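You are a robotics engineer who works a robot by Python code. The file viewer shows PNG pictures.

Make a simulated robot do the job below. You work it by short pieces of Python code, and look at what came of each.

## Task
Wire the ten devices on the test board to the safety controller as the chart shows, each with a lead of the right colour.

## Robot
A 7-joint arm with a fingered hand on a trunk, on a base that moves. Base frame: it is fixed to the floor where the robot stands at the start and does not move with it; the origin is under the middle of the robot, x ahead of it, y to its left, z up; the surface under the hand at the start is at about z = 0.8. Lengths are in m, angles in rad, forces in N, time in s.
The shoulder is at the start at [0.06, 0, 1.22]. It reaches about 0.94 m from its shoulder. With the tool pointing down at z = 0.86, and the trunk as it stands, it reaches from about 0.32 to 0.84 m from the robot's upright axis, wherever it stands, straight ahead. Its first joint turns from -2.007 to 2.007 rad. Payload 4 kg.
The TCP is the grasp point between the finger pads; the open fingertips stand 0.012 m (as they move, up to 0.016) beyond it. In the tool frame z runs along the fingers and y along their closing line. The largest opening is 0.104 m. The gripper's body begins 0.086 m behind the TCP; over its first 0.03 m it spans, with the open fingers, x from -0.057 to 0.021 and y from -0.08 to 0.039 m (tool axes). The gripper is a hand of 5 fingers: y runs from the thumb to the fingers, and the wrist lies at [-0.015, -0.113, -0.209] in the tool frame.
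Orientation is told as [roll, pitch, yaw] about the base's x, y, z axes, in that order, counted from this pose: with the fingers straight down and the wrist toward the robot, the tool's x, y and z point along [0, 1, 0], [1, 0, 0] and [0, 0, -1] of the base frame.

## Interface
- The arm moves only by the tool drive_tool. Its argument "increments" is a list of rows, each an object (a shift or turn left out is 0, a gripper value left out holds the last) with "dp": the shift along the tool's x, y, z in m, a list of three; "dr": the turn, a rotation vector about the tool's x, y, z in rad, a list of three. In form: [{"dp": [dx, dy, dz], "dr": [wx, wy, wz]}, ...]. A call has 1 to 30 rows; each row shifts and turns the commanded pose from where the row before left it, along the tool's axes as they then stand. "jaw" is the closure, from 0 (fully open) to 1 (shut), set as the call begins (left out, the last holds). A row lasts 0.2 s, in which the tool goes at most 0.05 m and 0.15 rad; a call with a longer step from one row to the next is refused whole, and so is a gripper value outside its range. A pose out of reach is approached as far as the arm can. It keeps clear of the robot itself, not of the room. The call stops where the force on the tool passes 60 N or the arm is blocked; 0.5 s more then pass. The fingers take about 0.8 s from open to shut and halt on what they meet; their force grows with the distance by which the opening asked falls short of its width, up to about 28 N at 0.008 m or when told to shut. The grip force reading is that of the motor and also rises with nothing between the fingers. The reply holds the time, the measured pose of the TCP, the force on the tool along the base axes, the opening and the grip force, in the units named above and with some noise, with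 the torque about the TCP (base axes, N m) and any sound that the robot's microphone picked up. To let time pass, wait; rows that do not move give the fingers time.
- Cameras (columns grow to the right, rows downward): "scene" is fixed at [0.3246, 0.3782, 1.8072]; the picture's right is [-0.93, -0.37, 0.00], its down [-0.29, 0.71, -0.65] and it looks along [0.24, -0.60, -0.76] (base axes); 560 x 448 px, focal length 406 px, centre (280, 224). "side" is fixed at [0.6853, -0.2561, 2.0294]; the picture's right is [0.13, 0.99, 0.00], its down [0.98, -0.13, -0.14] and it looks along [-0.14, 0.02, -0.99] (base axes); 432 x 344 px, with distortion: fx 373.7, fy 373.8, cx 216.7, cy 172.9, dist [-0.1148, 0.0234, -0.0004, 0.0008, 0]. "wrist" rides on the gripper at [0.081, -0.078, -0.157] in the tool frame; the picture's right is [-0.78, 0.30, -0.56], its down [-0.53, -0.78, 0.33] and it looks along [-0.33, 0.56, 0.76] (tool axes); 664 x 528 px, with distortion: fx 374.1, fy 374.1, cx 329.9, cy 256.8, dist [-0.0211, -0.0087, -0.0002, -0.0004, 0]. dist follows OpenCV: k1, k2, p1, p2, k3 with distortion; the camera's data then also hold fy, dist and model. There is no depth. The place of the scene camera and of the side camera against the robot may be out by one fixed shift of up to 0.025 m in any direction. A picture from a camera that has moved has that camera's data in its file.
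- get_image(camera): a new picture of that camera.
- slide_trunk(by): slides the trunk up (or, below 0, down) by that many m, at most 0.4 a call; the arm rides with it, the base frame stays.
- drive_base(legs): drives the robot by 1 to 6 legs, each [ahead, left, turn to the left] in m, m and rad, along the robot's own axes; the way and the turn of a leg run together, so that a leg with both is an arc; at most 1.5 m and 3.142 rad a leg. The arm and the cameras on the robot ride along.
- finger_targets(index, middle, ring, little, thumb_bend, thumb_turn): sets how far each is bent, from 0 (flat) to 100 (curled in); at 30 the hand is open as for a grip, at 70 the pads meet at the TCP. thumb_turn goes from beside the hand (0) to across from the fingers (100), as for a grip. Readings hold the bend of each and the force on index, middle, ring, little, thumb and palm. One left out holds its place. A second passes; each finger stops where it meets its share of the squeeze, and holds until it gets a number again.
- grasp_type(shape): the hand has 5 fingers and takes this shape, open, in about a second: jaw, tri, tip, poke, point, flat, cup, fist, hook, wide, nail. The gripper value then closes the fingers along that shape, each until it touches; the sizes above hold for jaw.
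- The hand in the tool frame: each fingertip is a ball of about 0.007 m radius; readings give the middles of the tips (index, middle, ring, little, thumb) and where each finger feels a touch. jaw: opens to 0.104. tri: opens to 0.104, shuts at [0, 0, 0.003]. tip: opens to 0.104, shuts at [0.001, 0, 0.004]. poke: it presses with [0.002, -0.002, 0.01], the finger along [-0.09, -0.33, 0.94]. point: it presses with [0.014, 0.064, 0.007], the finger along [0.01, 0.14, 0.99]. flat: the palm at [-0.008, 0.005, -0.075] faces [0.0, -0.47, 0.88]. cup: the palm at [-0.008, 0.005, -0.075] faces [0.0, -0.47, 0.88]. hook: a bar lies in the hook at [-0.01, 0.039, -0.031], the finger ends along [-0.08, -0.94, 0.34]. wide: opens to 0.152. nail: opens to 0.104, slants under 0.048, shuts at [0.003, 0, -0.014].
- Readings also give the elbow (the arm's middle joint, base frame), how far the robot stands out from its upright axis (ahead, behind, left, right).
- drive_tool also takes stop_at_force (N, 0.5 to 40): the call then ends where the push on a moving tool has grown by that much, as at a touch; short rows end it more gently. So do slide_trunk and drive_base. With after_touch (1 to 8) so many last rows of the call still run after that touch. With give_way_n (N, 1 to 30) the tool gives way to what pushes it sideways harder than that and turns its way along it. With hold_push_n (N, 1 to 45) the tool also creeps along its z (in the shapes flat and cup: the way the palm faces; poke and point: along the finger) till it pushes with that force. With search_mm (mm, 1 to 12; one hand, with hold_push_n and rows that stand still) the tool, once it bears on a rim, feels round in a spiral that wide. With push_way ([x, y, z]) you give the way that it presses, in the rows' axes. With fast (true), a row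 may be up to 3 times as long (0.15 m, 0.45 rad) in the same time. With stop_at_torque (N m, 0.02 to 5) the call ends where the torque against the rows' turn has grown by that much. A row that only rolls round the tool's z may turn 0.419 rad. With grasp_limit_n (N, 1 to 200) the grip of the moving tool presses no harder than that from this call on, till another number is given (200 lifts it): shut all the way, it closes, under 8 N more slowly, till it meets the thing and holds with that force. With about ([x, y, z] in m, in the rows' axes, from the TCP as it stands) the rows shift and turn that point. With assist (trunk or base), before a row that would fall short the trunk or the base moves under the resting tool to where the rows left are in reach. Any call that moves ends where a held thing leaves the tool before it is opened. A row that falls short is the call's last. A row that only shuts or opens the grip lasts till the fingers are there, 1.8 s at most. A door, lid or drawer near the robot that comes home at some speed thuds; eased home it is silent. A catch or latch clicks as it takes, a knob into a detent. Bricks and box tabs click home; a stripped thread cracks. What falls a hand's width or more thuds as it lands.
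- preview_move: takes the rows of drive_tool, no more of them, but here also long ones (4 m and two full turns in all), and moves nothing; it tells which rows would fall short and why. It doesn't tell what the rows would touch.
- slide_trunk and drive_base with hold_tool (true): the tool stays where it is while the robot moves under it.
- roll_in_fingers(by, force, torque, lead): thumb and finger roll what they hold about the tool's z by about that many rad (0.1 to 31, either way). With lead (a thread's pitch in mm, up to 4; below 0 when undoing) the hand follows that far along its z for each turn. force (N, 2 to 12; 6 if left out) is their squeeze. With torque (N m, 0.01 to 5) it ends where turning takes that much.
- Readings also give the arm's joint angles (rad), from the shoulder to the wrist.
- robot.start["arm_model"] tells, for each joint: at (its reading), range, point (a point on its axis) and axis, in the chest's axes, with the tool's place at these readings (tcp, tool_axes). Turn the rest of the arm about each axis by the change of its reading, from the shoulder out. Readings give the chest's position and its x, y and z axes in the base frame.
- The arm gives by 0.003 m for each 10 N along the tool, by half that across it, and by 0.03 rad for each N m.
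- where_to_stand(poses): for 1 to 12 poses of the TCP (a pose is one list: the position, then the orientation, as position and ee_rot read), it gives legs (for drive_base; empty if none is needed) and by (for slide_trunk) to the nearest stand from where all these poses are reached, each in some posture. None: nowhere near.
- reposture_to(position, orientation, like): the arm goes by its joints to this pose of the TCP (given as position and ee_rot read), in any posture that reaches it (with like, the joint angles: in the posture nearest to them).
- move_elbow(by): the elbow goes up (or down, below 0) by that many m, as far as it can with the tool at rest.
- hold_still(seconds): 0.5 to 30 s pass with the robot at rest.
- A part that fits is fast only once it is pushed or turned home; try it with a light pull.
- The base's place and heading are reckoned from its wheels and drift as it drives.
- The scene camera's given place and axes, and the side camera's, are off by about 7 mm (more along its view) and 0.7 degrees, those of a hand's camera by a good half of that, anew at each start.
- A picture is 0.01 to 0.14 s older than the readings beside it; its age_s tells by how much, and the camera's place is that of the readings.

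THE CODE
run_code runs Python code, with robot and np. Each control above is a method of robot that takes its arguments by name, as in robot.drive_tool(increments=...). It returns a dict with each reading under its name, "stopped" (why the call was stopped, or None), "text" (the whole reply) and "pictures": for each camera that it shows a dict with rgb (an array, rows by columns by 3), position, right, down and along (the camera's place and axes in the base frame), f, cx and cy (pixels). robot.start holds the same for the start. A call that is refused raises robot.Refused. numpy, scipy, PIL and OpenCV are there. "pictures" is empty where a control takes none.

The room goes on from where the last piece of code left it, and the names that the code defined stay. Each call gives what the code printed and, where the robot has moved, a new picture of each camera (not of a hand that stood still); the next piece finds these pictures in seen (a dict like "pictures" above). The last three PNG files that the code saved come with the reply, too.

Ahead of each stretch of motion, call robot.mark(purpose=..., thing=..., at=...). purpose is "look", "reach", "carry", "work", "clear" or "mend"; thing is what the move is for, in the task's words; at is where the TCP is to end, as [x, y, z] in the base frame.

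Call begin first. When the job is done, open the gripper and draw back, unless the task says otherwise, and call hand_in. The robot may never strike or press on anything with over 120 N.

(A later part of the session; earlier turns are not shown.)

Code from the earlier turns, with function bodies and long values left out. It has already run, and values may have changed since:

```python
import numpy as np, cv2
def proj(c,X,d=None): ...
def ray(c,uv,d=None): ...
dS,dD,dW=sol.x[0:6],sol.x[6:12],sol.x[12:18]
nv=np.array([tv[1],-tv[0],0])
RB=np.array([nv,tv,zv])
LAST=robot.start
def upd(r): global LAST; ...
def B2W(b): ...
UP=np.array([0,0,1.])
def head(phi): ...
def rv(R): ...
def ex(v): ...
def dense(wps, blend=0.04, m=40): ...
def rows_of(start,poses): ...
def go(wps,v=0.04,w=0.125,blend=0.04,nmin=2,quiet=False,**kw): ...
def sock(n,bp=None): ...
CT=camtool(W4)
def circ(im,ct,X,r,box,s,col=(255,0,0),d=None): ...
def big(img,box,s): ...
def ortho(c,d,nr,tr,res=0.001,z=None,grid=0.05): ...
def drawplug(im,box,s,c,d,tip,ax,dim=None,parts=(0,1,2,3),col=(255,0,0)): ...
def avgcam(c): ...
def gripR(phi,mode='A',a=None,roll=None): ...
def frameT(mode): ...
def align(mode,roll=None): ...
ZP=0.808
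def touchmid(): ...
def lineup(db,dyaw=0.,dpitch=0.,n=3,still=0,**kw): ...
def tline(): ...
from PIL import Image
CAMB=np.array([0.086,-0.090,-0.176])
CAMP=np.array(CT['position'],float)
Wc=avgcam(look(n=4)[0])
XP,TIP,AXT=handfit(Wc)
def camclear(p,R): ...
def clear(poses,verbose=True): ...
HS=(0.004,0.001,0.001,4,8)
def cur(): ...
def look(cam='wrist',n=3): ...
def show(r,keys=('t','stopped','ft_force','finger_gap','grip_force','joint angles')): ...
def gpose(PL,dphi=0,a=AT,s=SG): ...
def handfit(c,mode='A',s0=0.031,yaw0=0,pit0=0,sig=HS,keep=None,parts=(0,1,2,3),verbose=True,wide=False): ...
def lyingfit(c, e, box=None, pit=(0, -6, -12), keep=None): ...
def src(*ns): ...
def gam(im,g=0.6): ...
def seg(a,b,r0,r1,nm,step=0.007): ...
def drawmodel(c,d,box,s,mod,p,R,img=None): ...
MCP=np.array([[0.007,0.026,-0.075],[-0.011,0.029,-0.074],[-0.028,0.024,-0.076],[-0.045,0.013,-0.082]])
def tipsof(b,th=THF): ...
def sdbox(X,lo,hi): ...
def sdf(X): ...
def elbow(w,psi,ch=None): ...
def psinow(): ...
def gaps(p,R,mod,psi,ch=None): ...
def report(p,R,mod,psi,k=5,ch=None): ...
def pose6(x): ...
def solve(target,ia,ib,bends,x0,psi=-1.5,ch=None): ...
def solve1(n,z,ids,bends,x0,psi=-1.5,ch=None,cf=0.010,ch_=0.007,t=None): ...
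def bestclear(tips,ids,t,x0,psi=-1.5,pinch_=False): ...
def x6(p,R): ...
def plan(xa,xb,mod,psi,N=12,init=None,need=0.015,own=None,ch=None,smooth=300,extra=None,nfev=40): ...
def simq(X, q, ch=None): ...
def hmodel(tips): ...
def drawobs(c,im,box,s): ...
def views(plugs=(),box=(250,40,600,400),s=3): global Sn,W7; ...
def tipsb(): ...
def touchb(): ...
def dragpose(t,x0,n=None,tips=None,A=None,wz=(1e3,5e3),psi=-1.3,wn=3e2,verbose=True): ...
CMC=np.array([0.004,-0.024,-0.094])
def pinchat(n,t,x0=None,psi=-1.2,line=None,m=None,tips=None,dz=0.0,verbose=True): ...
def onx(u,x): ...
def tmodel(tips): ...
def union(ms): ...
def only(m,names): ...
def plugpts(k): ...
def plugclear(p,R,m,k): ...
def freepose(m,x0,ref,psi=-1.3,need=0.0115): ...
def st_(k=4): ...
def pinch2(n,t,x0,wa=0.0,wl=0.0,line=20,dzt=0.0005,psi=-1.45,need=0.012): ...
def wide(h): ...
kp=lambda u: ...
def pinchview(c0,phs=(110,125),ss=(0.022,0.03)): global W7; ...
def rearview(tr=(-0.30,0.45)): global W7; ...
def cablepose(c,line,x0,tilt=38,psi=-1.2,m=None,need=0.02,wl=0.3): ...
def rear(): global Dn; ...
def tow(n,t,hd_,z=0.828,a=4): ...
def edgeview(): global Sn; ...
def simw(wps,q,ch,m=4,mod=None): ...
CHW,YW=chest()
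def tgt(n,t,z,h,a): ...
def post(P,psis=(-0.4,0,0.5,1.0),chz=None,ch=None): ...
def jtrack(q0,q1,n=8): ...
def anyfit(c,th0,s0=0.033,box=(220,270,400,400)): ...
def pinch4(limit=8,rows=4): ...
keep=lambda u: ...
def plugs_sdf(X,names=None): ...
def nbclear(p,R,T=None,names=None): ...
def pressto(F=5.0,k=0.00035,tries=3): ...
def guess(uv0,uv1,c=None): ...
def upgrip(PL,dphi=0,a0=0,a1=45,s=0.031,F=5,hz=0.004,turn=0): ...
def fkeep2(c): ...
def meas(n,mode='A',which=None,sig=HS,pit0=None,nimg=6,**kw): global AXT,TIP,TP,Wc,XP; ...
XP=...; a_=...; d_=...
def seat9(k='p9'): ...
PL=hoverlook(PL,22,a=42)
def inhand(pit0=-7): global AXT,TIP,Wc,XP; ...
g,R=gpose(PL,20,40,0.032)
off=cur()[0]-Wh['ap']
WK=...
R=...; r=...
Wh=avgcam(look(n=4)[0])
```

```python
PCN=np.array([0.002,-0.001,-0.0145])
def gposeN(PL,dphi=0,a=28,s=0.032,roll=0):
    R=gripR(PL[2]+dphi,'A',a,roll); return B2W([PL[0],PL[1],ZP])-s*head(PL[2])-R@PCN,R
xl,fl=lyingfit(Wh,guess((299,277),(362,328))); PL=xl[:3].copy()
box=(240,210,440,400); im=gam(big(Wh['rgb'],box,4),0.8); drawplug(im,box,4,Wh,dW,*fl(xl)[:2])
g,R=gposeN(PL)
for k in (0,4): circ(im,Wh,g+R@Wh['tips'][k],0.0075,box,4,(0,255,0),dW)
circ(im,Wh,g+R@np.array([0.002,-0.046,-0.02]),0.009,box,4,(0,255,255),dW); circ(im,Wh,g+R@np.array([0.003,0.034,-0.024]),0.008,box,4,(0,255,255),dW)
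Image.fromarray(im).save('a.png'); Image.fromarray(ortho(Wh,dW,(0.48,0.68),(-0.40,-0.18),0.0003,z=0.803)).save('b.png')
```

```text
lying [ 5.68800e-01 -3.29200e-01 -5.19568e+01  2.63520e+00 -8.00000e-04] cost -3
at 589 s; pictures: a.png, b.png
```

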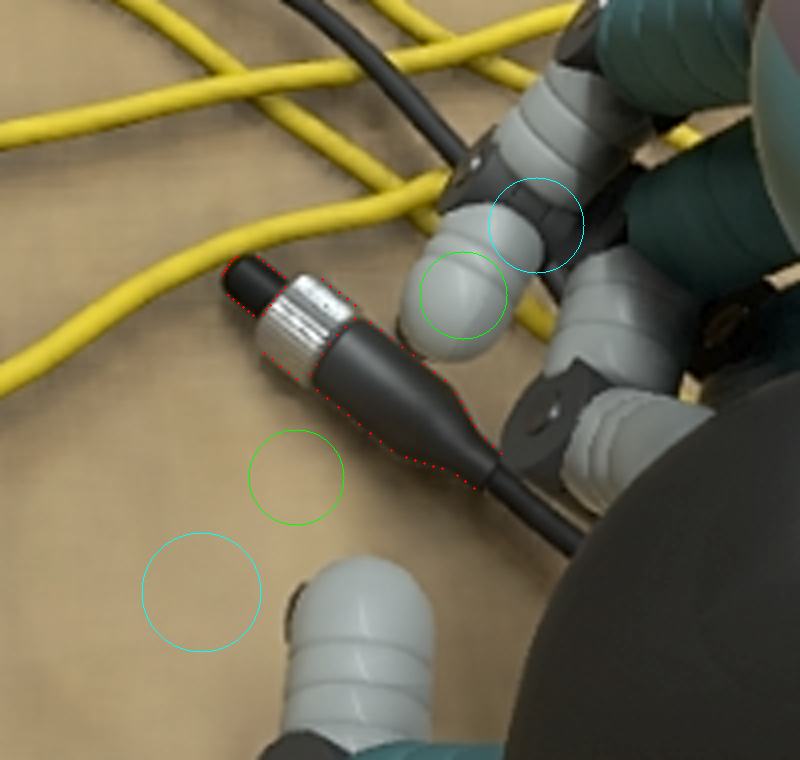

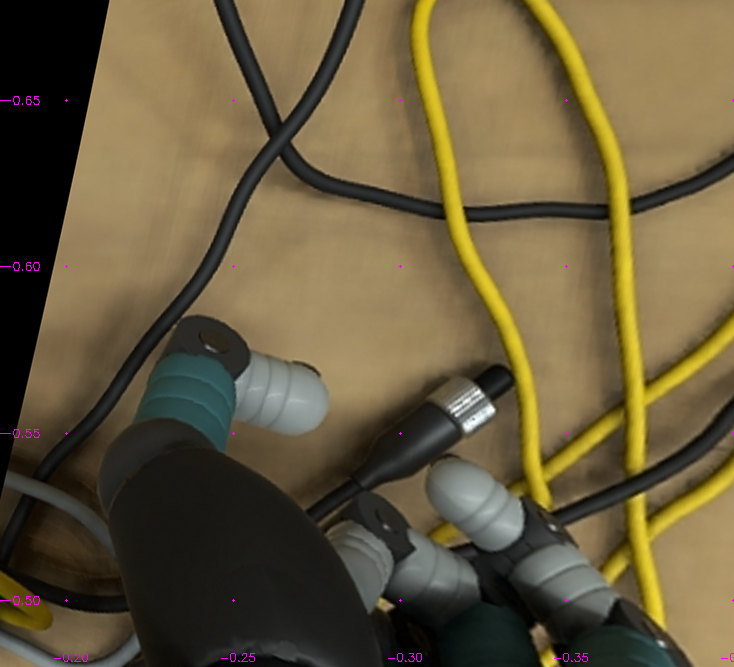

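```python
g,R=gposeN(PL,2,26); off=cur()[0]-Wh['ap']; print(off); simw([(g,R)],np.array(LAST['joint angles']),CHW)
robot.mark(purpose='reach',thing='black lead to port 10',at=[float(x) for x in g])
r=go([(g+off+UP*0.024,R),(g+off+UP*0.010,R)],v=0.015,w=0.11,blend=0.008,jaw=0.78,grasp_limit_n=5)
r=go([(g+off-UP*0.004,R)],v=0.004,stop_at_force=3); print(r['fingertips'],r['finger forces'],touchb(),tipsb()[[0,4]])
Wh=avgcam(look(n=3)[0]); Image.fromarray(gam(big(Wh['rgb'],(260,240,440,440),4),0.8)).save('a.png')
```

```text
[0.00020404 0.00062298 0.00026097]
0 [ 0.551 -0.308  0.794] [ 0.91  1.8  -0.03  1.37  0.97 -0.76  0.74] margin 0.90 elbow [ 0.58 -0.16  1.33] wrist [ 0.57 -0.15  0.98]
rows 7 err mm [2.  0.6 1.1] deg 0.45
TCP(board) [ 0.5533 -0.3069  0.8055] {'t': 590.9, 'stopped': None, 'ft_force': [0.8, -0.1, -1.1], 'finger_gap': 0.023, 'grip_force': 0.0, 'joint angles': [0.899, 1.789, -0.026, 1.396, 0.981, -0.773, 0.745]}
rows 6 err mm [-0.1 -1.4  8.4] deg 0.24
TCP(board) [ 0.5512 -0.3089  0.7988] {'t': 592.4, 'stopped': "stopped in row 5: the force on the tool changed by as much as was asked; the commanded pose now lies on the row's line, as far along as the tool got", 'ft_force': [-0.4, 0.0, 2.0], 'finger_gap': 0.0231, 'grip_force': 0.0, 'joint angles': [0.902, 1.806, -0.028, 1.375, 0.972, -0.773, 0.752]}
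[[0.0019, 0.0197, -0.0142], [-0.0089, -0.0037, -0.0484], [-0.0255, -0.0075, -0.0559], [-0.0362, -0.0079, -0.0614], [0.0014, -0.0195, -0.0147]] [0.1, 0.0, 0.1, 0.1, 0.0, 0.1] [] [[ 0.5332 -0.318   0.8125]
 [ 0.5628 -0.2924  0.8126]]
at 592 s; pictures: scene, wrist, side, a.png
```

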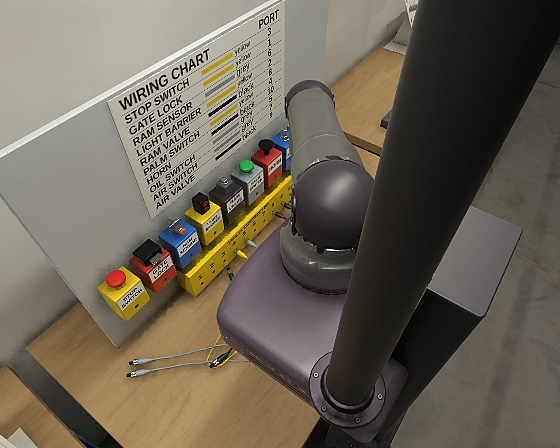

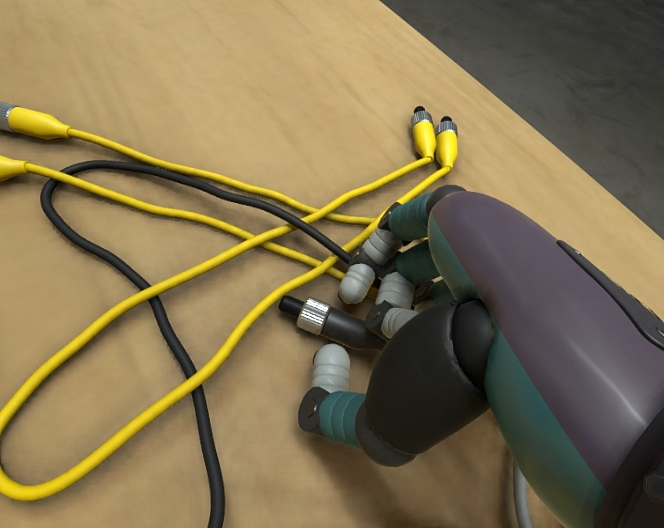

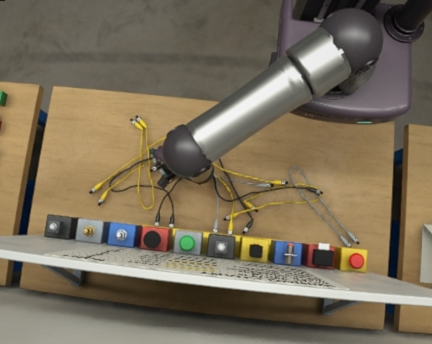

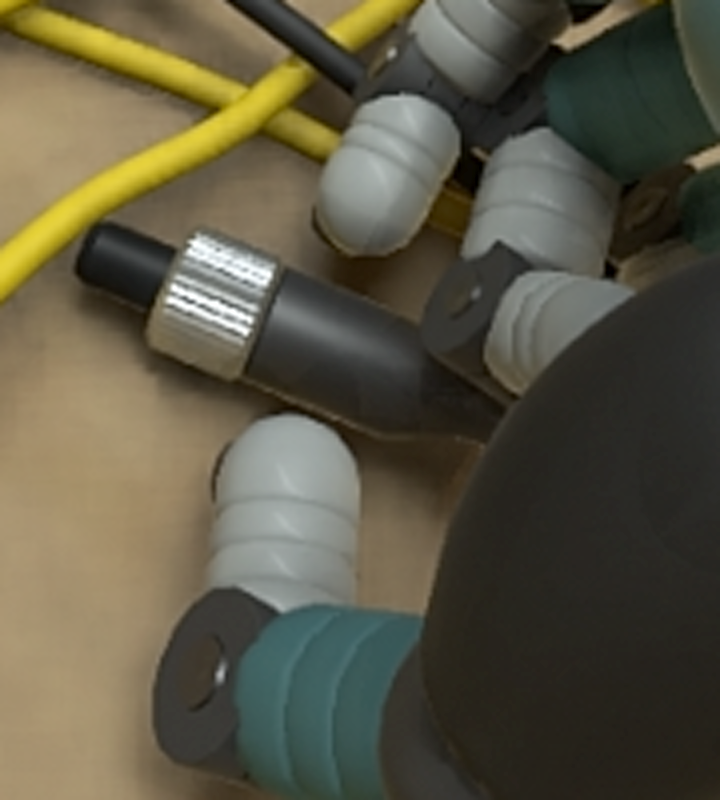

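```python
R=cur()[1]
r=upd(robot.drive_tool(increments=[dict(dp=list(R.T@(-UP*0.002)))]*2)); show(r); print(r['finger forces'],touchb(),tipsb()[[0,4]])
```

```text
TCP(board) [ 0.5497 -0.3088  0.7962] {'t': 593.2, 'stopped': None, 'ft_force': [0.2, -0.2, 4.3], 'finger_gap': 0.0239, 'grip_force': 0.2, 'joint angles': [0.902, 1.815, -0.028, 1.365, 0.977, -0.773, 0.747]}
[0.0, 0.0, 0.0, 0.1, 0.1, 0.0] [] [[ 0.5317 -0.3178  0.8099]
 [ 0.5614 -0.2922  0.8099]]
at 593 s; pictures: scene, wrist, side
```

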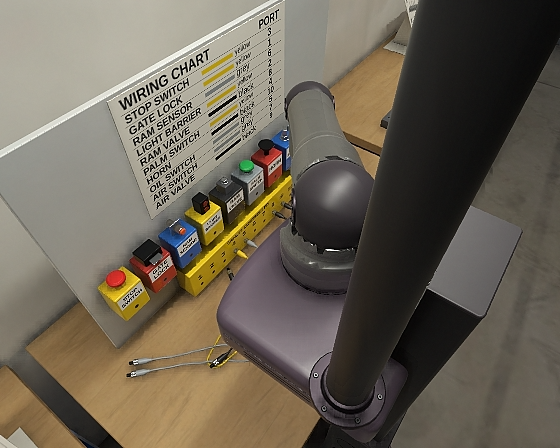

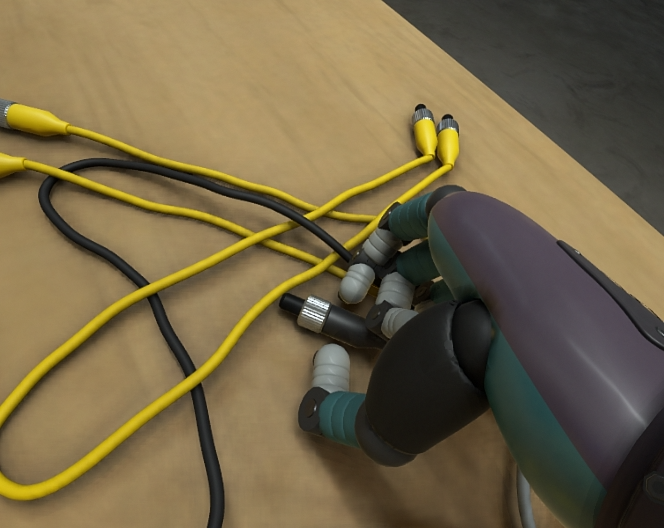

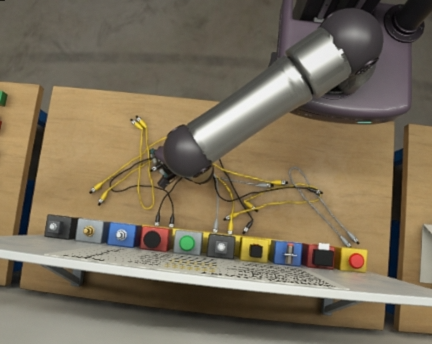

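```python
R=cur()[1]
r=upd(robot.drive_tool(increments=[dict(dp=list(R.T@(-UP*0.002)))])); show(r); print(r['finger forces'],touchb(),tipsb()[[0,4]])
r=upd(robot.drive_tool(increments=[dict(dp=[0,0,0])]*3,jaw=1.0,grasp_limit_n=6)); show(r); print(r['finger forces'],r['fingertips'][0],r['fingertips'][4],r['touch'],touchb(),tipsb()[[0,4]])
Wn=avgcam(look(n=3)[0]); Image.fromarray(gam(big(Wn['rgb'],(260,240,440,440),4),0.8)).save('a.png')
```

```text
TCP(board) [ 0.5501 -0.3084  0.7956] {'t': 593.9, 'stopped': None, 'ft_force': [0.1, -0.6, 5.8], 'finger_gap': 0.024, 'grip_force': 0.2, 'joint angles': [0.901, 1.819, -0.028, 1.361, 0.981, -0.773, 0.744]}
[0.1, 0.3, 0.1, 0.0, 0.0, 0.0] [None, [0.5379, -0.2974, 0.8146], None, None, None] [[ 0.5322 -0.3176  0.8093]
 [ 0.5618 -0.2919  0.8093]]
TCP(board) [ 0.5492 -0.3094  0.7947] {'t': 595.8, 'stopped': None, 'ft_force': [-3.0, -0.5, 5.2], 'finger_gap': 0.0119, 'grip_force': 5.8, 'joint angles': [0.904, 1.819, -0.03, 1.361, 0.977, -0.773, 0.747]}
[3.5, 0.1, 0.2, 0.0, 3.6, 0.0] [0.0043, 0.0119, -0.0146] [0.0033, -0.0133, -0.0164] [[0.0031, 0.0078, -0.0131], None, None, None, [0.0016, -0.0073, -0.0145]] [[0.5414, -0.312, 0.8079], None, None, None, [0.5518, -0.3009, 0.8084]] [[ 0.5385 -0.3149  0.8098]
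 [ 0.5568 -0.2976  0.8108]]
at 596 s; pictures: scene, wrist, side, a.png
```

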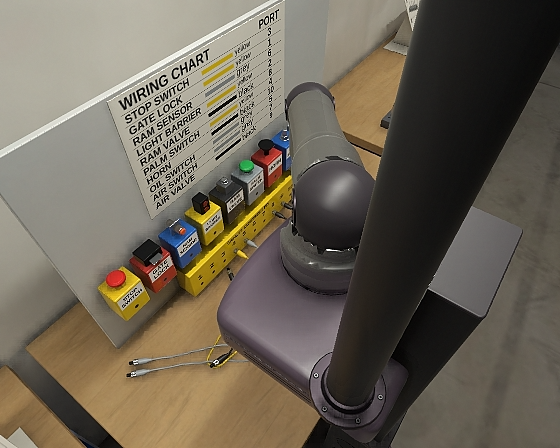

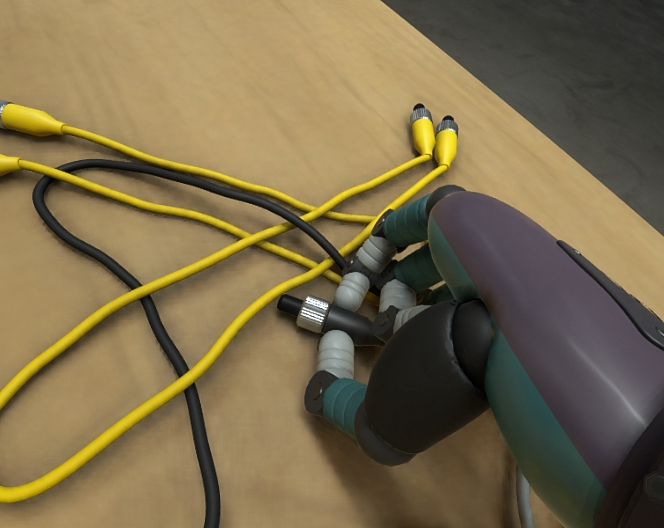

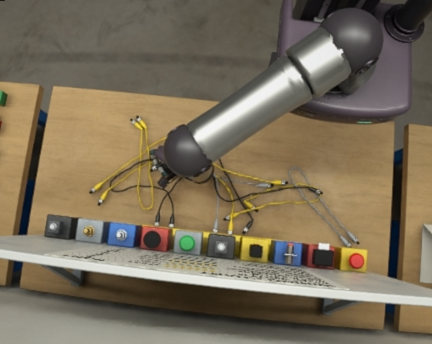

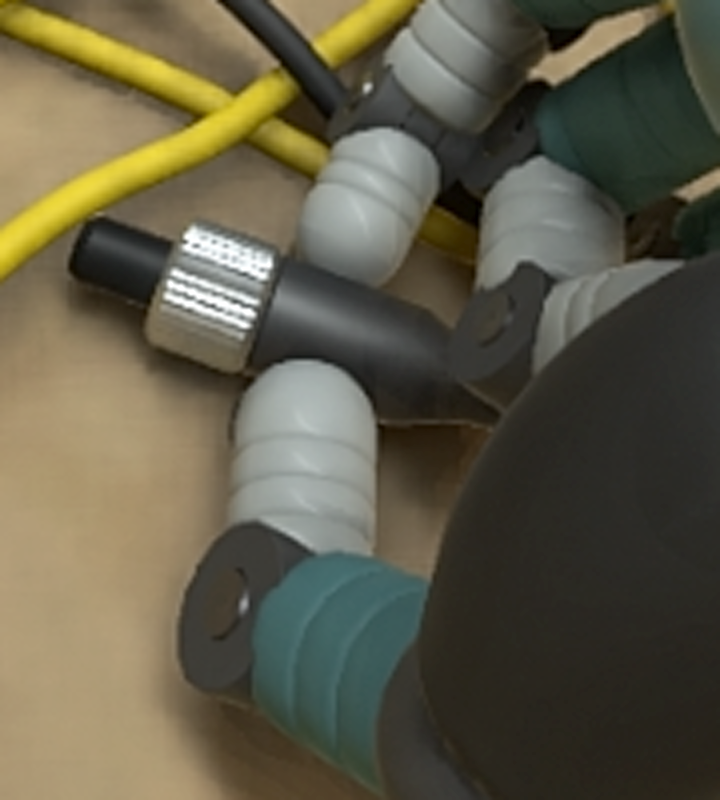

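```python
p,R=cur(); F=np.array(LAST['ft_force']); Mo=np.array(LAST['moment']); print(F,Mo,LAST.get('mean force'))
Fm=np.array(LAST.get('mean force') or F); r0=np.cross(Fm,Mo)/(Fm@Fm); lam=(0.803-p[2]-r0[2])/Fm[2]; pt=p+r0+lam*Fm; print('contact board',(RB@pt).round(3),'tool',(R.T@(pt-p)).round(3))
print(LAST['fingertips']); print(tipsb())
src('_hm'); print(MCP,CMC)
```

```text
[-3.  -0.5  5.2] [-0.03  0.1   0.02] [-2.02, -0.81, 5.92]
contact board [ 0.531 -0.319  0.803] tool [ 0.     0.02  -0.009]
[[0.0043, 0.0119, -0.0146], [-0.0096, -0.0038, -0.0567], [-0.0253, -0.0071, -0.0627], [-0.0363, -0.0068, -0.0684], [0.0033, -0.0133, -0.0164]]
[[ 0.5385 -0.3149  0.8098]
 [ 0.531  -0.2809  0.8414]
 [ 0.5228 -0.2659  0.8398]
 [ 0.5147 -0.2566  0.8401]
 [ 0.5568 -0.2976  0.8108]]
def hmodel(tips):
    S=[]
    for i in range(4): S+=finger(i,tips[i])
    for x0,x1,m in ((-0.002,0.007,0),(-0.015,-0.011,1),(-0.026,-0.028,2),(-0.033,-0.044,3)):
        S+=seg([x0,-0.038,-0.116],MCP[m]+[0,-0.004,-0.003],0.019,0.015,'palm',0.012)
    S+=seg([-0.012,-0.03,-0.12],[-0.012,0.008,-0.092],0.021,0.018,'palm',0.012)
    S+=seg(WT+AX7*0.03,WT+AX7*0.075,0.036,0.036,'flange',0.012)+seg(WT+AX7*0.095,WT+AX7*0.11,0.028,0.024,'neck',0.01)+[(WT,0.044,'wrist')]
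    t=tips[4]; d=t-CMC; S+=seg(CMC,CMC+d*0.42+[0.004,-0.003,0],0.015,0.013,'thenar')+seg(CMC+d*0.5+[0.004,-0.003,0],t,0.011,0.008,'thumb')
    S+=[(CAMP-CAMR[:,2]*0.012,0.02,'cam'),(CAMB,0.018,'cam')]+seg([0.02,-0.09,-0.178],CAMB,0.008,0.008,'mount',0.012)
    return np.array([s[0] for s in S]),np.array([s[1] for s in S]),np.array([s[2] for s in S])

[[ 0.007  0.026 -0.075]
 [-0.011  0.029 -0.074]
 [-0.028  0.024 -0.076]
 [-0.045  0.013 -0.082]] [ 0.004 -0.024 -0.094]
at 596 s; pictures: none, as the robot has not moved
```

```python
def tgtN(n,t,z,h,a,roll=0): R=gripR(h,'A',a,roll); return B2W((n,t,z))-R@PCN,R
r=go([tgtN(0.550,-0.303,0.821,-50,26),tgtN(0.568,-0.284,0.820,-44,26),tgtN(0.568,-0.284,0.811,-44,26)],v=0.008,blend=0.004); print(r['finger forces'],r['fingertips'][0],r['fingertips'][4],r['touch'],tipsb()[[0,4]])
Wn=avgcam(look(n=3)[0]); Image.fromarray(gam(big(Wn['rgb'],(260,240,440,440),4),0.8)).save('b.png')
if not r['stopped']:
    R=cur()[1]; z=tipsb()[[0,4],2].mean()
    r=upd(robot.drive_tool(increments=[dict(dp=[0,0,0])]+[dict(dp=list(R.T@(-UP*(z-0.8055)/2)))]*2,jaw=0.82)); show(r); print(r['moment'],r['finger forces'],touchb(),tipsb()[[0,4]])
    Wn=avgcam(look(n=3)[0]); Image.fromarray(gam(big(Wn['rgb'],(260,240,440,440),4),0.8)).save('a.png')
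```

```text
rows 8 err mm [ 2.   1.1 -1.2] deg 0.27
TCP(board) [ 0.5726 -0.2868  0.7959] {'t': 597.8, 'stopped': None, 'ft_force': [-0.8, 0.6, 0.6], 'finger_gap': 0.0106, 'grip_force': 6.3, 'joint angles': [0.857, 1.815, -0.023, 1.407, 0.878, -0.801, 0.798]}
[4.1, 0.0, 0.0, 0.1, 4.3, 0.1] [0.0036, 0.0123, -0.0136] [0.0016, -0.014, -0.0162] [[0.0037, 0.0066, -0.0133], None, None, None, [0.0024, -0.0085, -0.0144]] [[ 0.5621 -0.2938  0.8096]
 [ 0.5782 -0.2728  0.8112]]
TCP(board) [ 0.5723 -0.2869  0.7929] {'t': 599.4, 'stopped': None, 'ft_force': [-0.7, 0.5, 7.9], 'finger_gap': 0.019, 'grip_force': 0.0, 'joint angles': [0.857, 1.824, -0.023, 1.396, 0.881, -0.801, 0.794]}
[0.05, 0.04, 0.06] [2.5, 1.6, 0.0, 0.0, 3.6, 0.0] [[0.555, -0.2968, 0.8004], [0.5558, -0.2743, 0.8104], None, None, [0.5816, -0.2691, 0.7994]] [[ 0.5589 -0.2958  0.8065]
 [ 0.5815 -0.271   0.8082]]
at 599 s; pictures: scene, wrist, side, b.png, a.png
```

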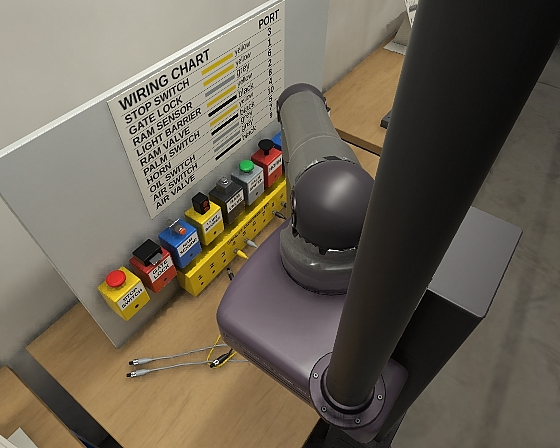

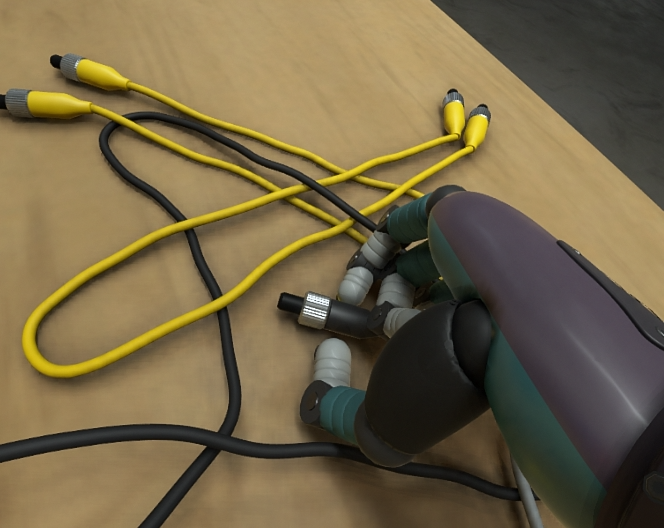

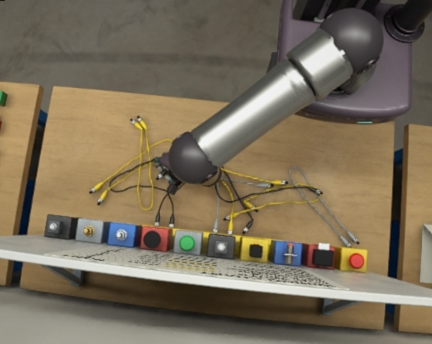

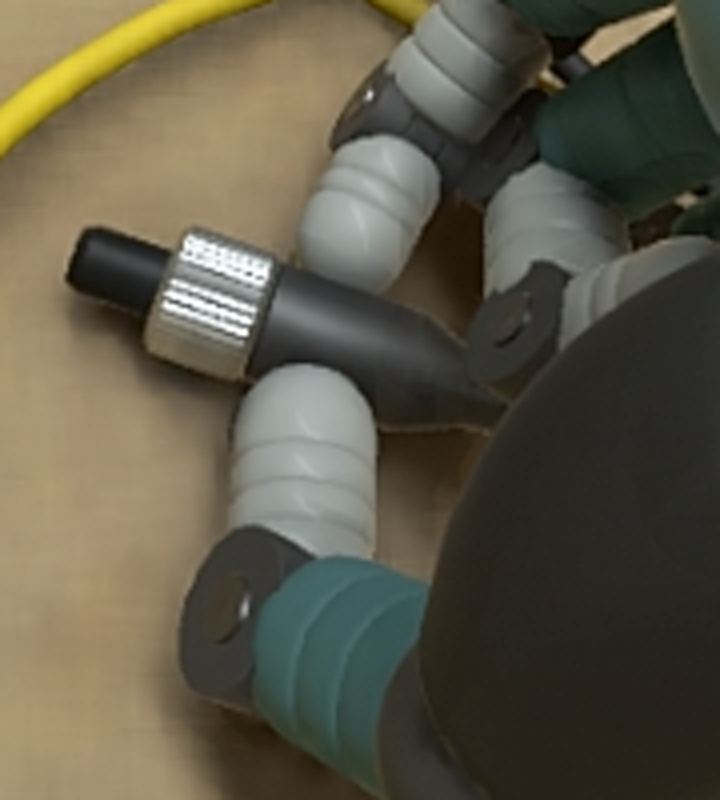

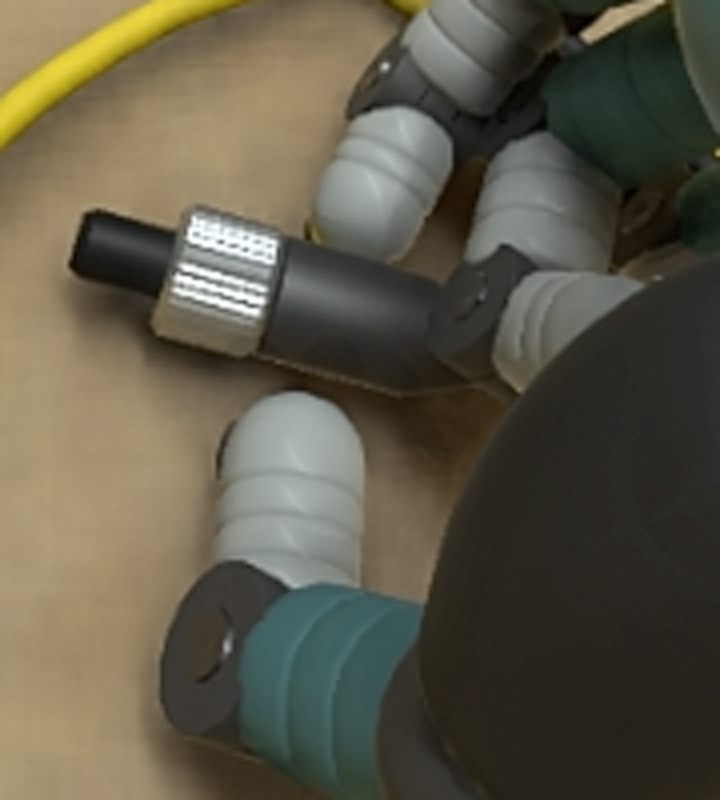

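```python
R=cur()[1]
r=upd(robot.drive_tool(increments=[dict(dp=list(R.T@(UP*0.001)))]+[dict(dp=[0,0,0])]*2,jaw=1.0,grasp_limit_n=8)); show(r); print(r['finger forces'],r['fingertips'][0],r['fingertips'][4],r['touch'],tipsb()[[0,4],2])
Wn0=avgcam(look(n=2)[0])
r=upd(robot.drive_tool(increments=[dict(dp=list(R.T@(UP*d))) for d in (0.002,0.003,0.004)])); show(r); print(r['finger forces'],r['fingertips'][0],r['fingertips'][4],r['touch'],tipsb()[[0,4],2])
Wn=avgcam(look(n=3)[0]); Image.fromarray(np.hstack([gam(big(c['rgb'],(260,260,400,400),4),0.8) for c in (Wn0,Wn)])).save('a.png')
```

```text
TCP(board) [ 0.5726 -0.2881  0.7911] {'t': 600.6, 'stopped': None, 'ft_force': [-0.7, 0.4, 3.5], 'finger_gap': 0.0117, 'grip_force': 7.9, 'joint angles': [0.857, 1.824, -0.023, 1.395, 0.88, -0.799, 0.796]}
[9.2, 0.0, 0.0, 0.0, 6.9, 0.0] [0.0048, 0.0124, -0.0143] [0.0028, -0.013, -0.0162] [[0.0002, 0.0097, -0.0129], None, None, None, [0.0024, -0.0086, -0.0151]] [0.806  0.8069]
TCP(board) [ 0.5725 -0.286   0.8012] {'t': 601.7, 'stopped': None, 'ft_force': [0.0, 0.3, -0.1], 'finger_gap': 0.0097, 'grip_force': 4.0, 'joint angles': [0.857, 1.801, -0.023, 1.426, 0.874, -0.803, 0.803]}
[3.4, 0.0, 0.0, 0.0, 3.3, 0.0] [0.0035, 0.0116, -0.0131] [0.0029, -0.0135, -0.0143] [[0.003, 0.0069, -0.0119], None, None, None, [0.0028, -0.0086, -0.0149]] [0.8145 0.8154]
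at 602 s; pictures: scene, wrist, side, a.png
```

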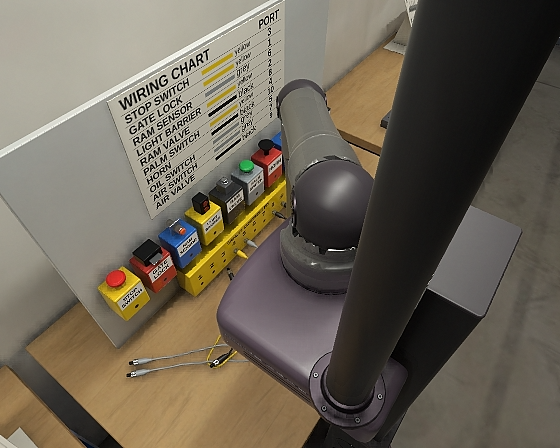

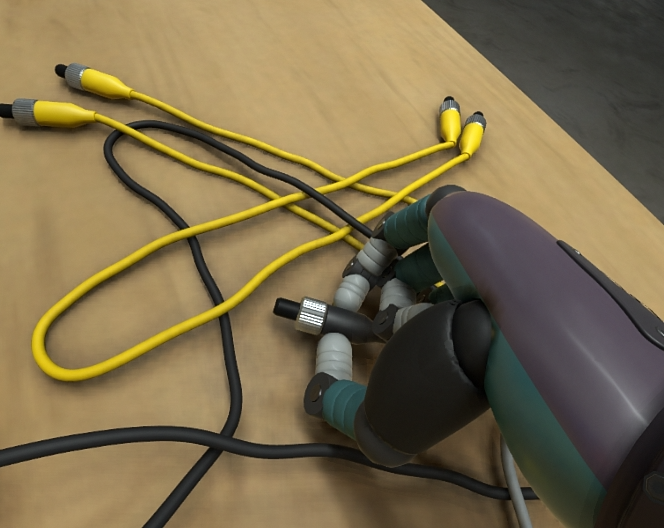

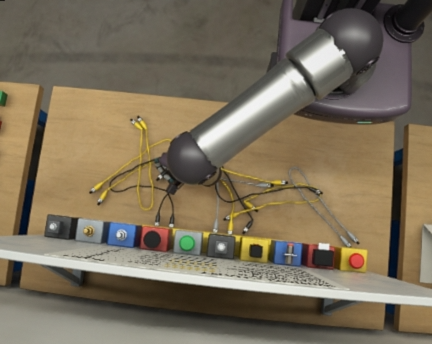

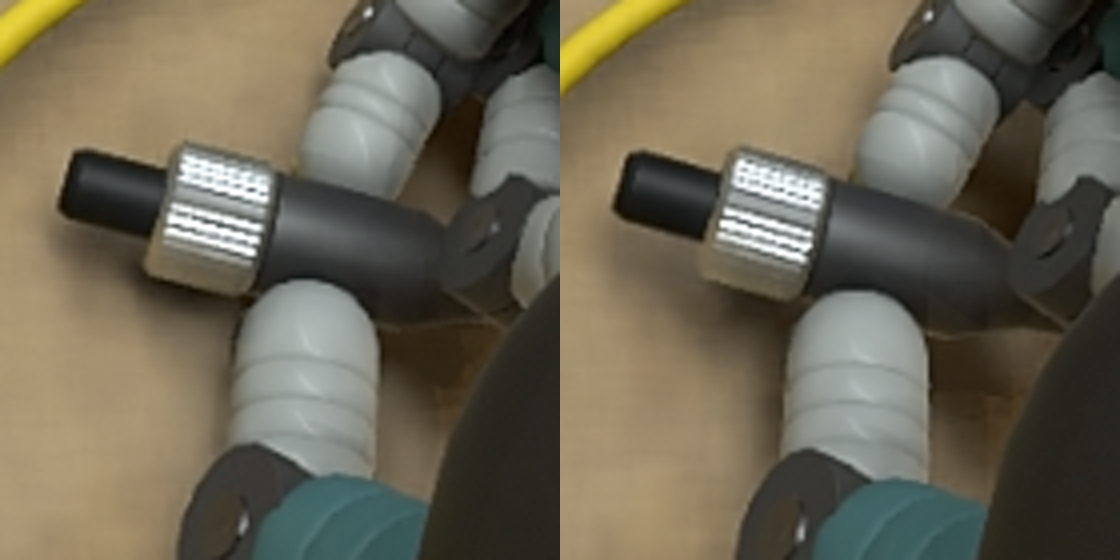

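```python
r=upd(robot.drive_tool(increments=[dict(dp=[0,0,0])]*2,jaw=1.0,grasp_limit_n=18)); show(r); print(r['finger forces'],r['fingertips'][0],r['fingertips'][4],r['touch'])
def fkeep2(c):
    ut=proj(CT,c['tips'][4],dW); ui=proj(CT,c['tips'][0],dW); nail=c['tips'][0][2]<-0.006
    return lambda u:(np.linalg.norm(u-ut,axis=1)>(21 if nail else 18))&(u[:,0]<(367 if nail else 358))&~((u[:,0]>ut[0]-(20 if nail else 0))&(u[:,1]>ut[1]-(0 if nail else 19))&((u[:,0]<ut[0]+22)|(not nail)))&(np.linalg.norm(u-ui,axis=1)>(0 if nail else 16.5))
inhand(pit0=9); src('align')
o,d=ray(CT,(314,396),dW); print('IP',(o+d*(0.011-o[0])/d[0]).round(4)); o,d=ray(CT,(346,269),dW); print('DIP',(o+d*(0.011-o[0])/d[0]).round(4)); print(CAMB,CAMP)
```

```text
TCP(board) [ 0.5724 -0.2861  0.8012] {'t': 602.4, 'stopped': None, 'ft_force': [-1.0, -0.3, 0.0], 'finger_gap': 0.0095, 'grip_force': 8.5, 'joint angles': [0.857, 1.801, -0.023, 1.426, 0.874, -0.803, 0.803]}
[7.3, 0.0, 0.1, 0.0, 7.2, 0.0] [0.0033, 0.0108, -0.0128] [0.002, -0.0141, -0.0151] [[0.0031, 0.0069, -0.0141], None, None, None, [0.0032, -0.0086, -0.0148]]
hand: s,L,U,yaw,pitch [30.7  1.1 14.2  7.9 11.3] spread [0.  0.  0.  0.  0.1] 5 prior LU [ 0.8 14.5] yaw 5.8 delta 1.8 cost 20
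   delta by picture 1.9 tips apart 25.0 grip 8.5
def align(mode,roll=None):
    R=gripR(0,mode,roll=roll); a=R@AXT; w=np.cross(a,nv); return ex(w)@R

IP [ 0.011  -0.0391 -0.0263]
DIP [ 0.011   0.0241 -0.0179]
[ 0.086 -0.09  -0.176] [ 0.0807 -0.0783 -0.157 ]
at 602 s; pictures: scene, wrist, side, a.png
```

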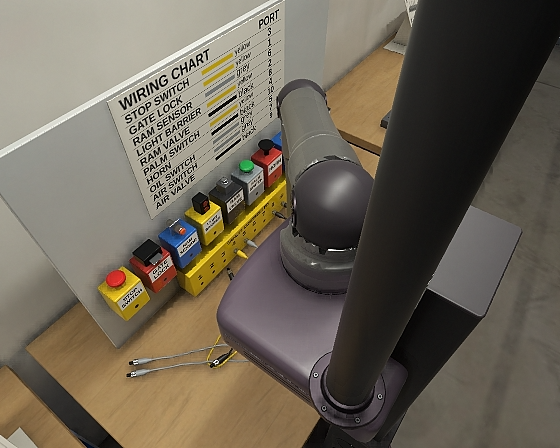

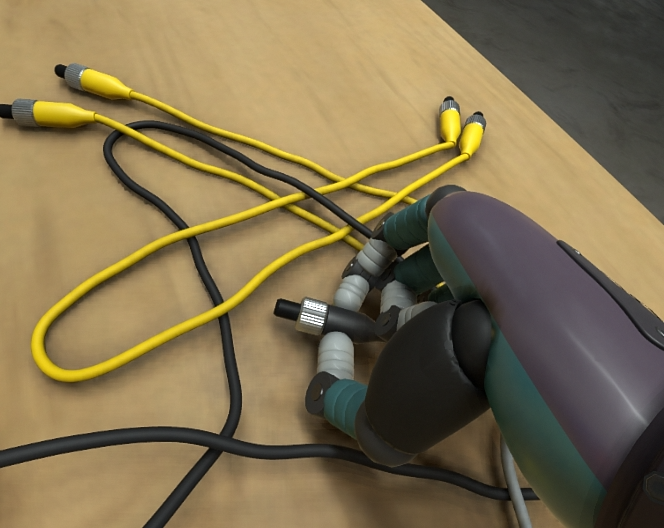

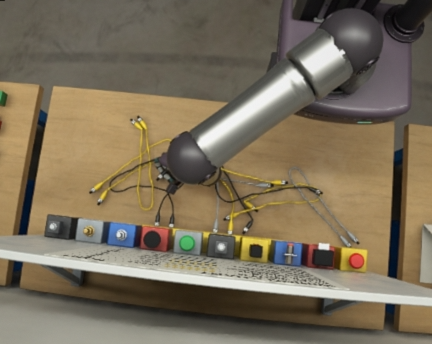

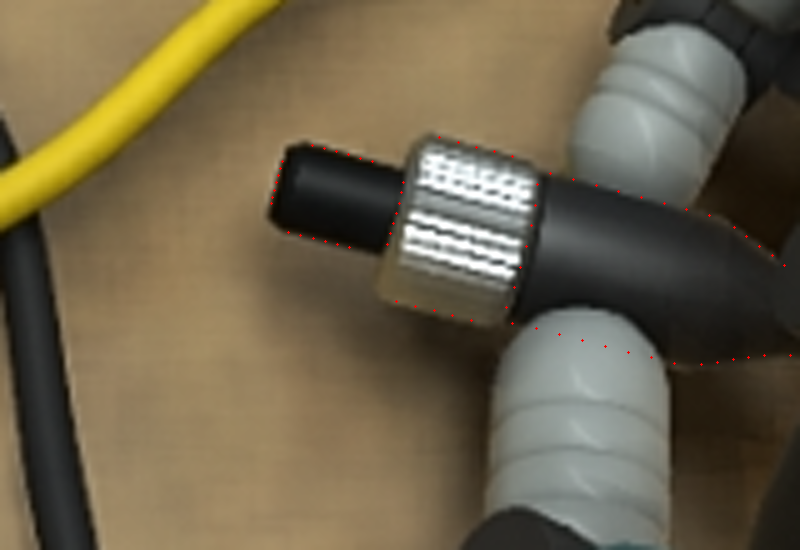

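```python
def nmodel(T):
    X,r_,nm=tmodel(T); k=~np.isin(nm,['thumb','thenar','thumbp']); t=T[4]
    ip=t+[0,-0.0255,-0.011]; mc=np.array([0.001,ip[1]-0.002,-0.060])
    S=seg(CMC,mc,0.015,0.014,'thenar')+seg(mc,ip,0.0115,0.011,'thumbp')+seg(ip,t,0.009,0.0085,'thumb')
    return np.vstack([X[k],[s[0] for s in S]]),np.r_[r_[k],[s[1] for s in S]],np.r_[nm[k],[s[2] for s in S]]
def handmodel(T=None):
    T=np.array(LAST['fingertips']) if T is None else T
    return nmodel(T) if T[0][2]<-0.006 else tmodel(T)
def nbclear(p,R,T=None,names=None):
    m=handmodel(T); X=(p+m[0]@R.T)@RB.T; d=plugs_sdf(X,names)-m[1]; i=np.argmin(d); return float(round(d[i]*1e3,1)),str(m[2][i])
def prepose2(n,gap,roll=0,lean=0):
    R=ex(nv*np.radians(roll))@align('A',0); R=ex(-R[:,1]*np.radians(-lean))@R if False else R@ex(np.array([0,np.radians(lean),0]))
    return sock(n)-gap*nv-R@TIP,R
Image.fromarray(drawmodel(Wc,dW,(200,150,560,480),3,handmodel(),Wc['ap'],Wc['aR'])).save('b.png')
for lean in (0,6,10):
    pp,Rp=prepose2('p10',0.006,20,lean); print(lean,np.degrees(RB@Rp@AXT)[1:].round(1),'camclear %.3f'%camclear(pp,Rp),nbclear(pp,Rp),nbclear(pp+0.017*nv,Rp),clear([(pp,Rp)],False))
pp,Rp=prepose2('p10',0.006,20,6); simw([(pp,Rp)],np.array(LAST['joint angles']),CHW,m=8)
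```

```text
0 [0.  0.1] camclear -0.012 (9.0, 'thumbp') (7.5, 'thumbp') -0.005964106208994777
6 [-1.9  5.7] camclear 0.007 (5.8, 'thumbp') (3.8, 'thumbp') 0.012644338227255095
10 [-3.1  9.5] camclear 0.019 (3.4, 'thumbp') (1.3, 'thumbp') 0.024867485459135988
0 [ 0.707 -0.321  0.829] [ 1.09  1.66  0.12  1.22  0.07 -0.22  0.72] margin 0.87 elbow [ 0.54 -0.2   1.37] wrist [ 0.61 -0.26  1.04]
at 602 s; pictures: b.png
```

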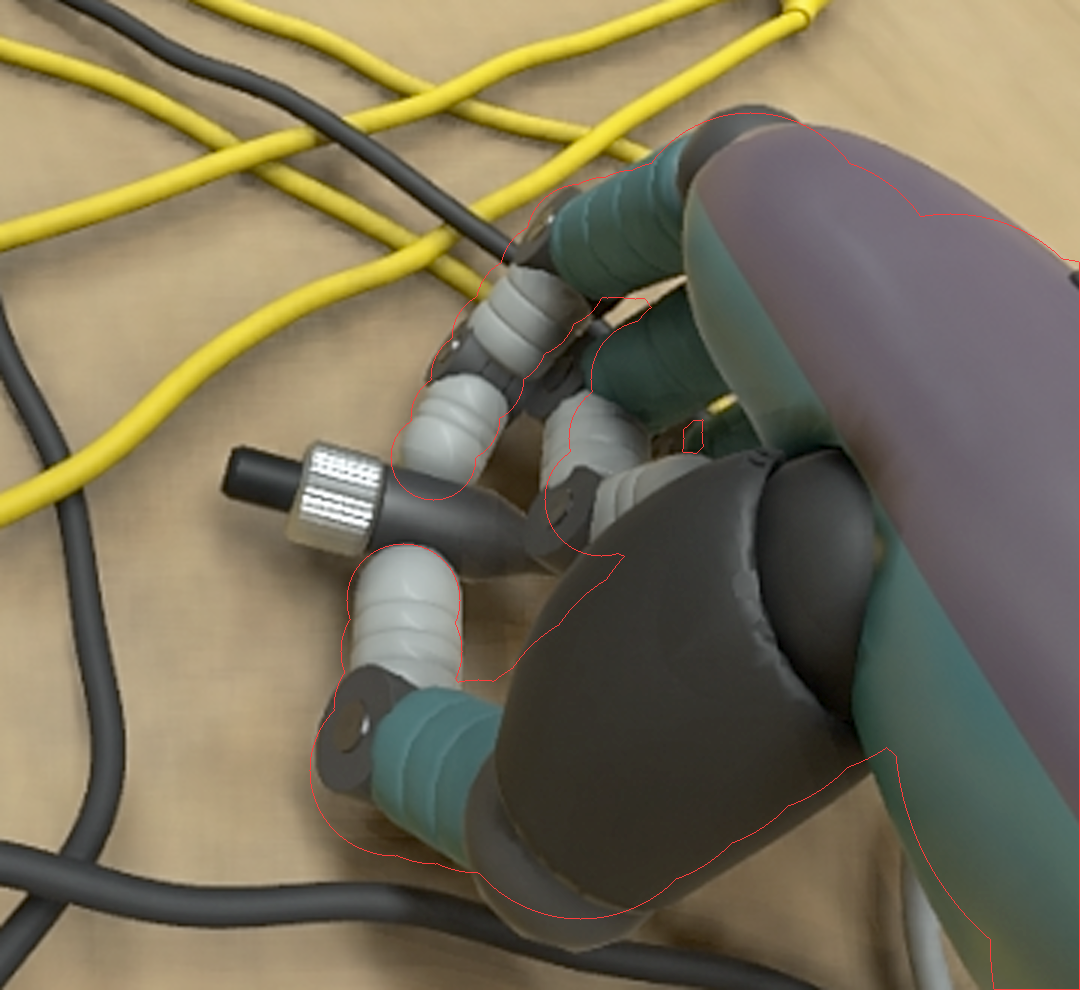

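```python
def carry2(n,label,mids=(),gap=0.006,roll=0,lean=0,lift=0.02,v=0.025,w=0.12,blend=0.02,back=0.014,first=None,names=None):
    global d_,a_
    pp,Rp=prepose2(n,gap,roll,lean); p0,R0=cur(); pc=TIP-AXT*XP[0]; mixR=lambda s:R0@ex(rv(R0.T@Rp)*s)
    wps=[(p0+(UP*lift if first is None else first),mixR(0.03))]+[(B2W(b)-mixR(s)@pc,mixR(s)) for b,s in mids]+[(pp-back*nv+UP*0.003,Rp),(pp,Rp)]
    D=dense([cur()]+wps,blend,m=6); c1=min(clear([w_],False) for w_ in D[len(D)//4:]); c2=min(nbclear(*w_,names=names) for w_ in D); print('clear %.3f'%c1,'plugs',c2)
    if c1<0.003 or c2[0]<0: print('too close, not moved'); return None
    robot.mark(purpose='carry',thing=label,at=[float(x) for x in pp])
    r=go(wps,v=v,w=w,blend=blend); tline()
    if r['stopped'] or touchmid() is None: print('LOST or stopped'); return None
    d_,a_=meas(n,nimg=4); return r
r=carry2('p10','black lead to port 10',mids=[((0.625,-0.335,0.862),0.7)],roll=23,lean=7,lift=0.018,v=0.022)
```

```text
clear 0.016 plugs (7.2, 'thumbp')
rows 11 err mm [ 0.5 -1.  -1.1] deg 0.41
TCP(board) [ 0.7082 -0.3212  0.8273] {'t': 605.8, 'stopped': None, 'ft_force': [-0.3, -0.1, -0.8], 'finger_gap': 0.0094, 'grip_force': 8.1, 'joint angles': [1.127, 1.681, 0.148, 1.189, -0.028, -0.175, 0.799]}
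   idx [ -5.9 -11.1  13.9] thb [-5.5 13.8 14.4] touch [-5.7 -5.4 12.8] [-5.3  8.1 13.6]
pnp ['p10', 'd8'] shift mm [-0.2  0.  -0.3] mrad [-2.2  1.   0. ] max res 0.2
hand: s,L,U,yaw,pitch [31.4  1.5 14.7  3.9 14.7] spread [0.  0.  0.  0.1 0.3] 5 prior LU [ 1.3 12.2] yaw -2.1 delta -2.5 cost 24
socket - tip [ 5.   4.4 -0.4] yaw/pitch [-7.6  8.4] cam clear 0.009
at 606 s; pictures: scene, wrist, side, a.png
```

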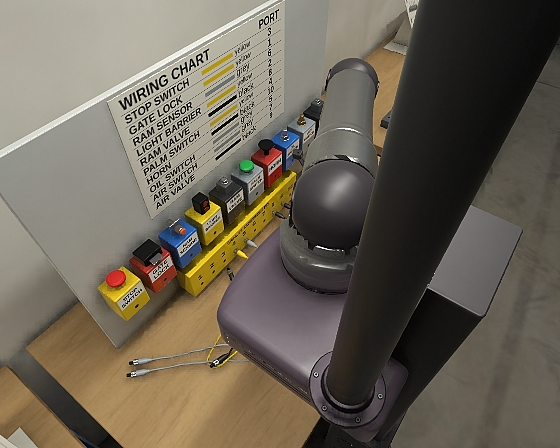

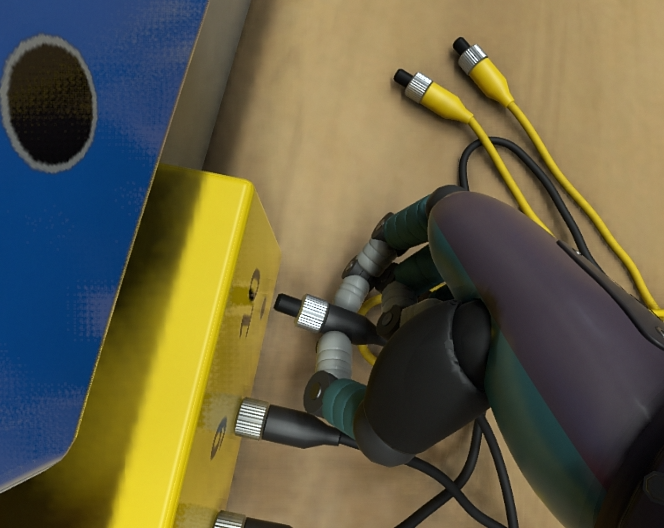

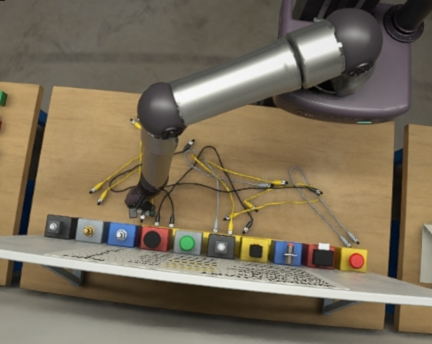

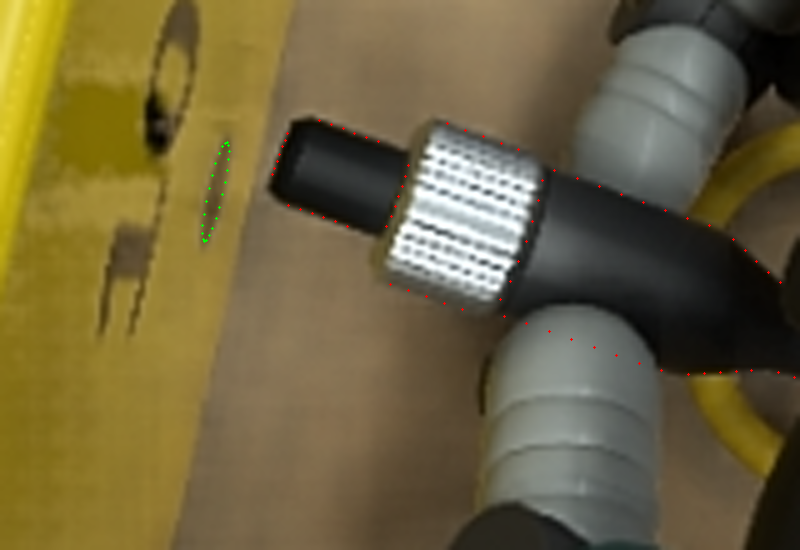

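```python
robot.mark(purpose='work',thing='black lead to port 10',at=[float(x) for x in cur()[0]+B2W(d_+[0.011,0,0])])
r=lineup([d_[0]-0.0025,d_[1],d_[2]],dyaw=6.5,dpitch=0,n=3); show(r); tline()
if not r['stopped']: d_,a_=meas('p10',nimg=4); print(nbclear(*TP))
```

```text
TCP(board) [ 0.712  -0.3187  0.8273] {'t': 607.5, 'stopped': None, 'ft_force': [0.4, -0.3, -0.6], 'finger_gap': 0.0094, 'grip_force': 7.9, 'joint angles': [1.185, 1.696, 0.215, 1.161, -0.148, -0.124, 0.728]}
   idx [ -5.9 -11.1  13.9] thb [-5.5 13.8 14.4] touch [-5.  -5.5 13.7] [-5.5  7.3 13.5]
pnp ['p10'] shift mm [ 1.5 -0.5  0.2] mrad [ 0.1  0.1 -0. ] max res 0.1
hand: s,L,U,yaw,pitch [31.5  1.4 14.4  3.2 15.6] spread [0.  0.  0.  0.  0.1] 4 prior LU [ 0.9 13. ] yaw -2.1 delta -1.5 cost 25
socket - tip [-0.6  0.1 -0.4] yaw/pitch [-2.2  8.8] cam clear 0.005
(6.3, 'thumbp')
at 608 s; pictures: scene, wrist, side, a.png
```

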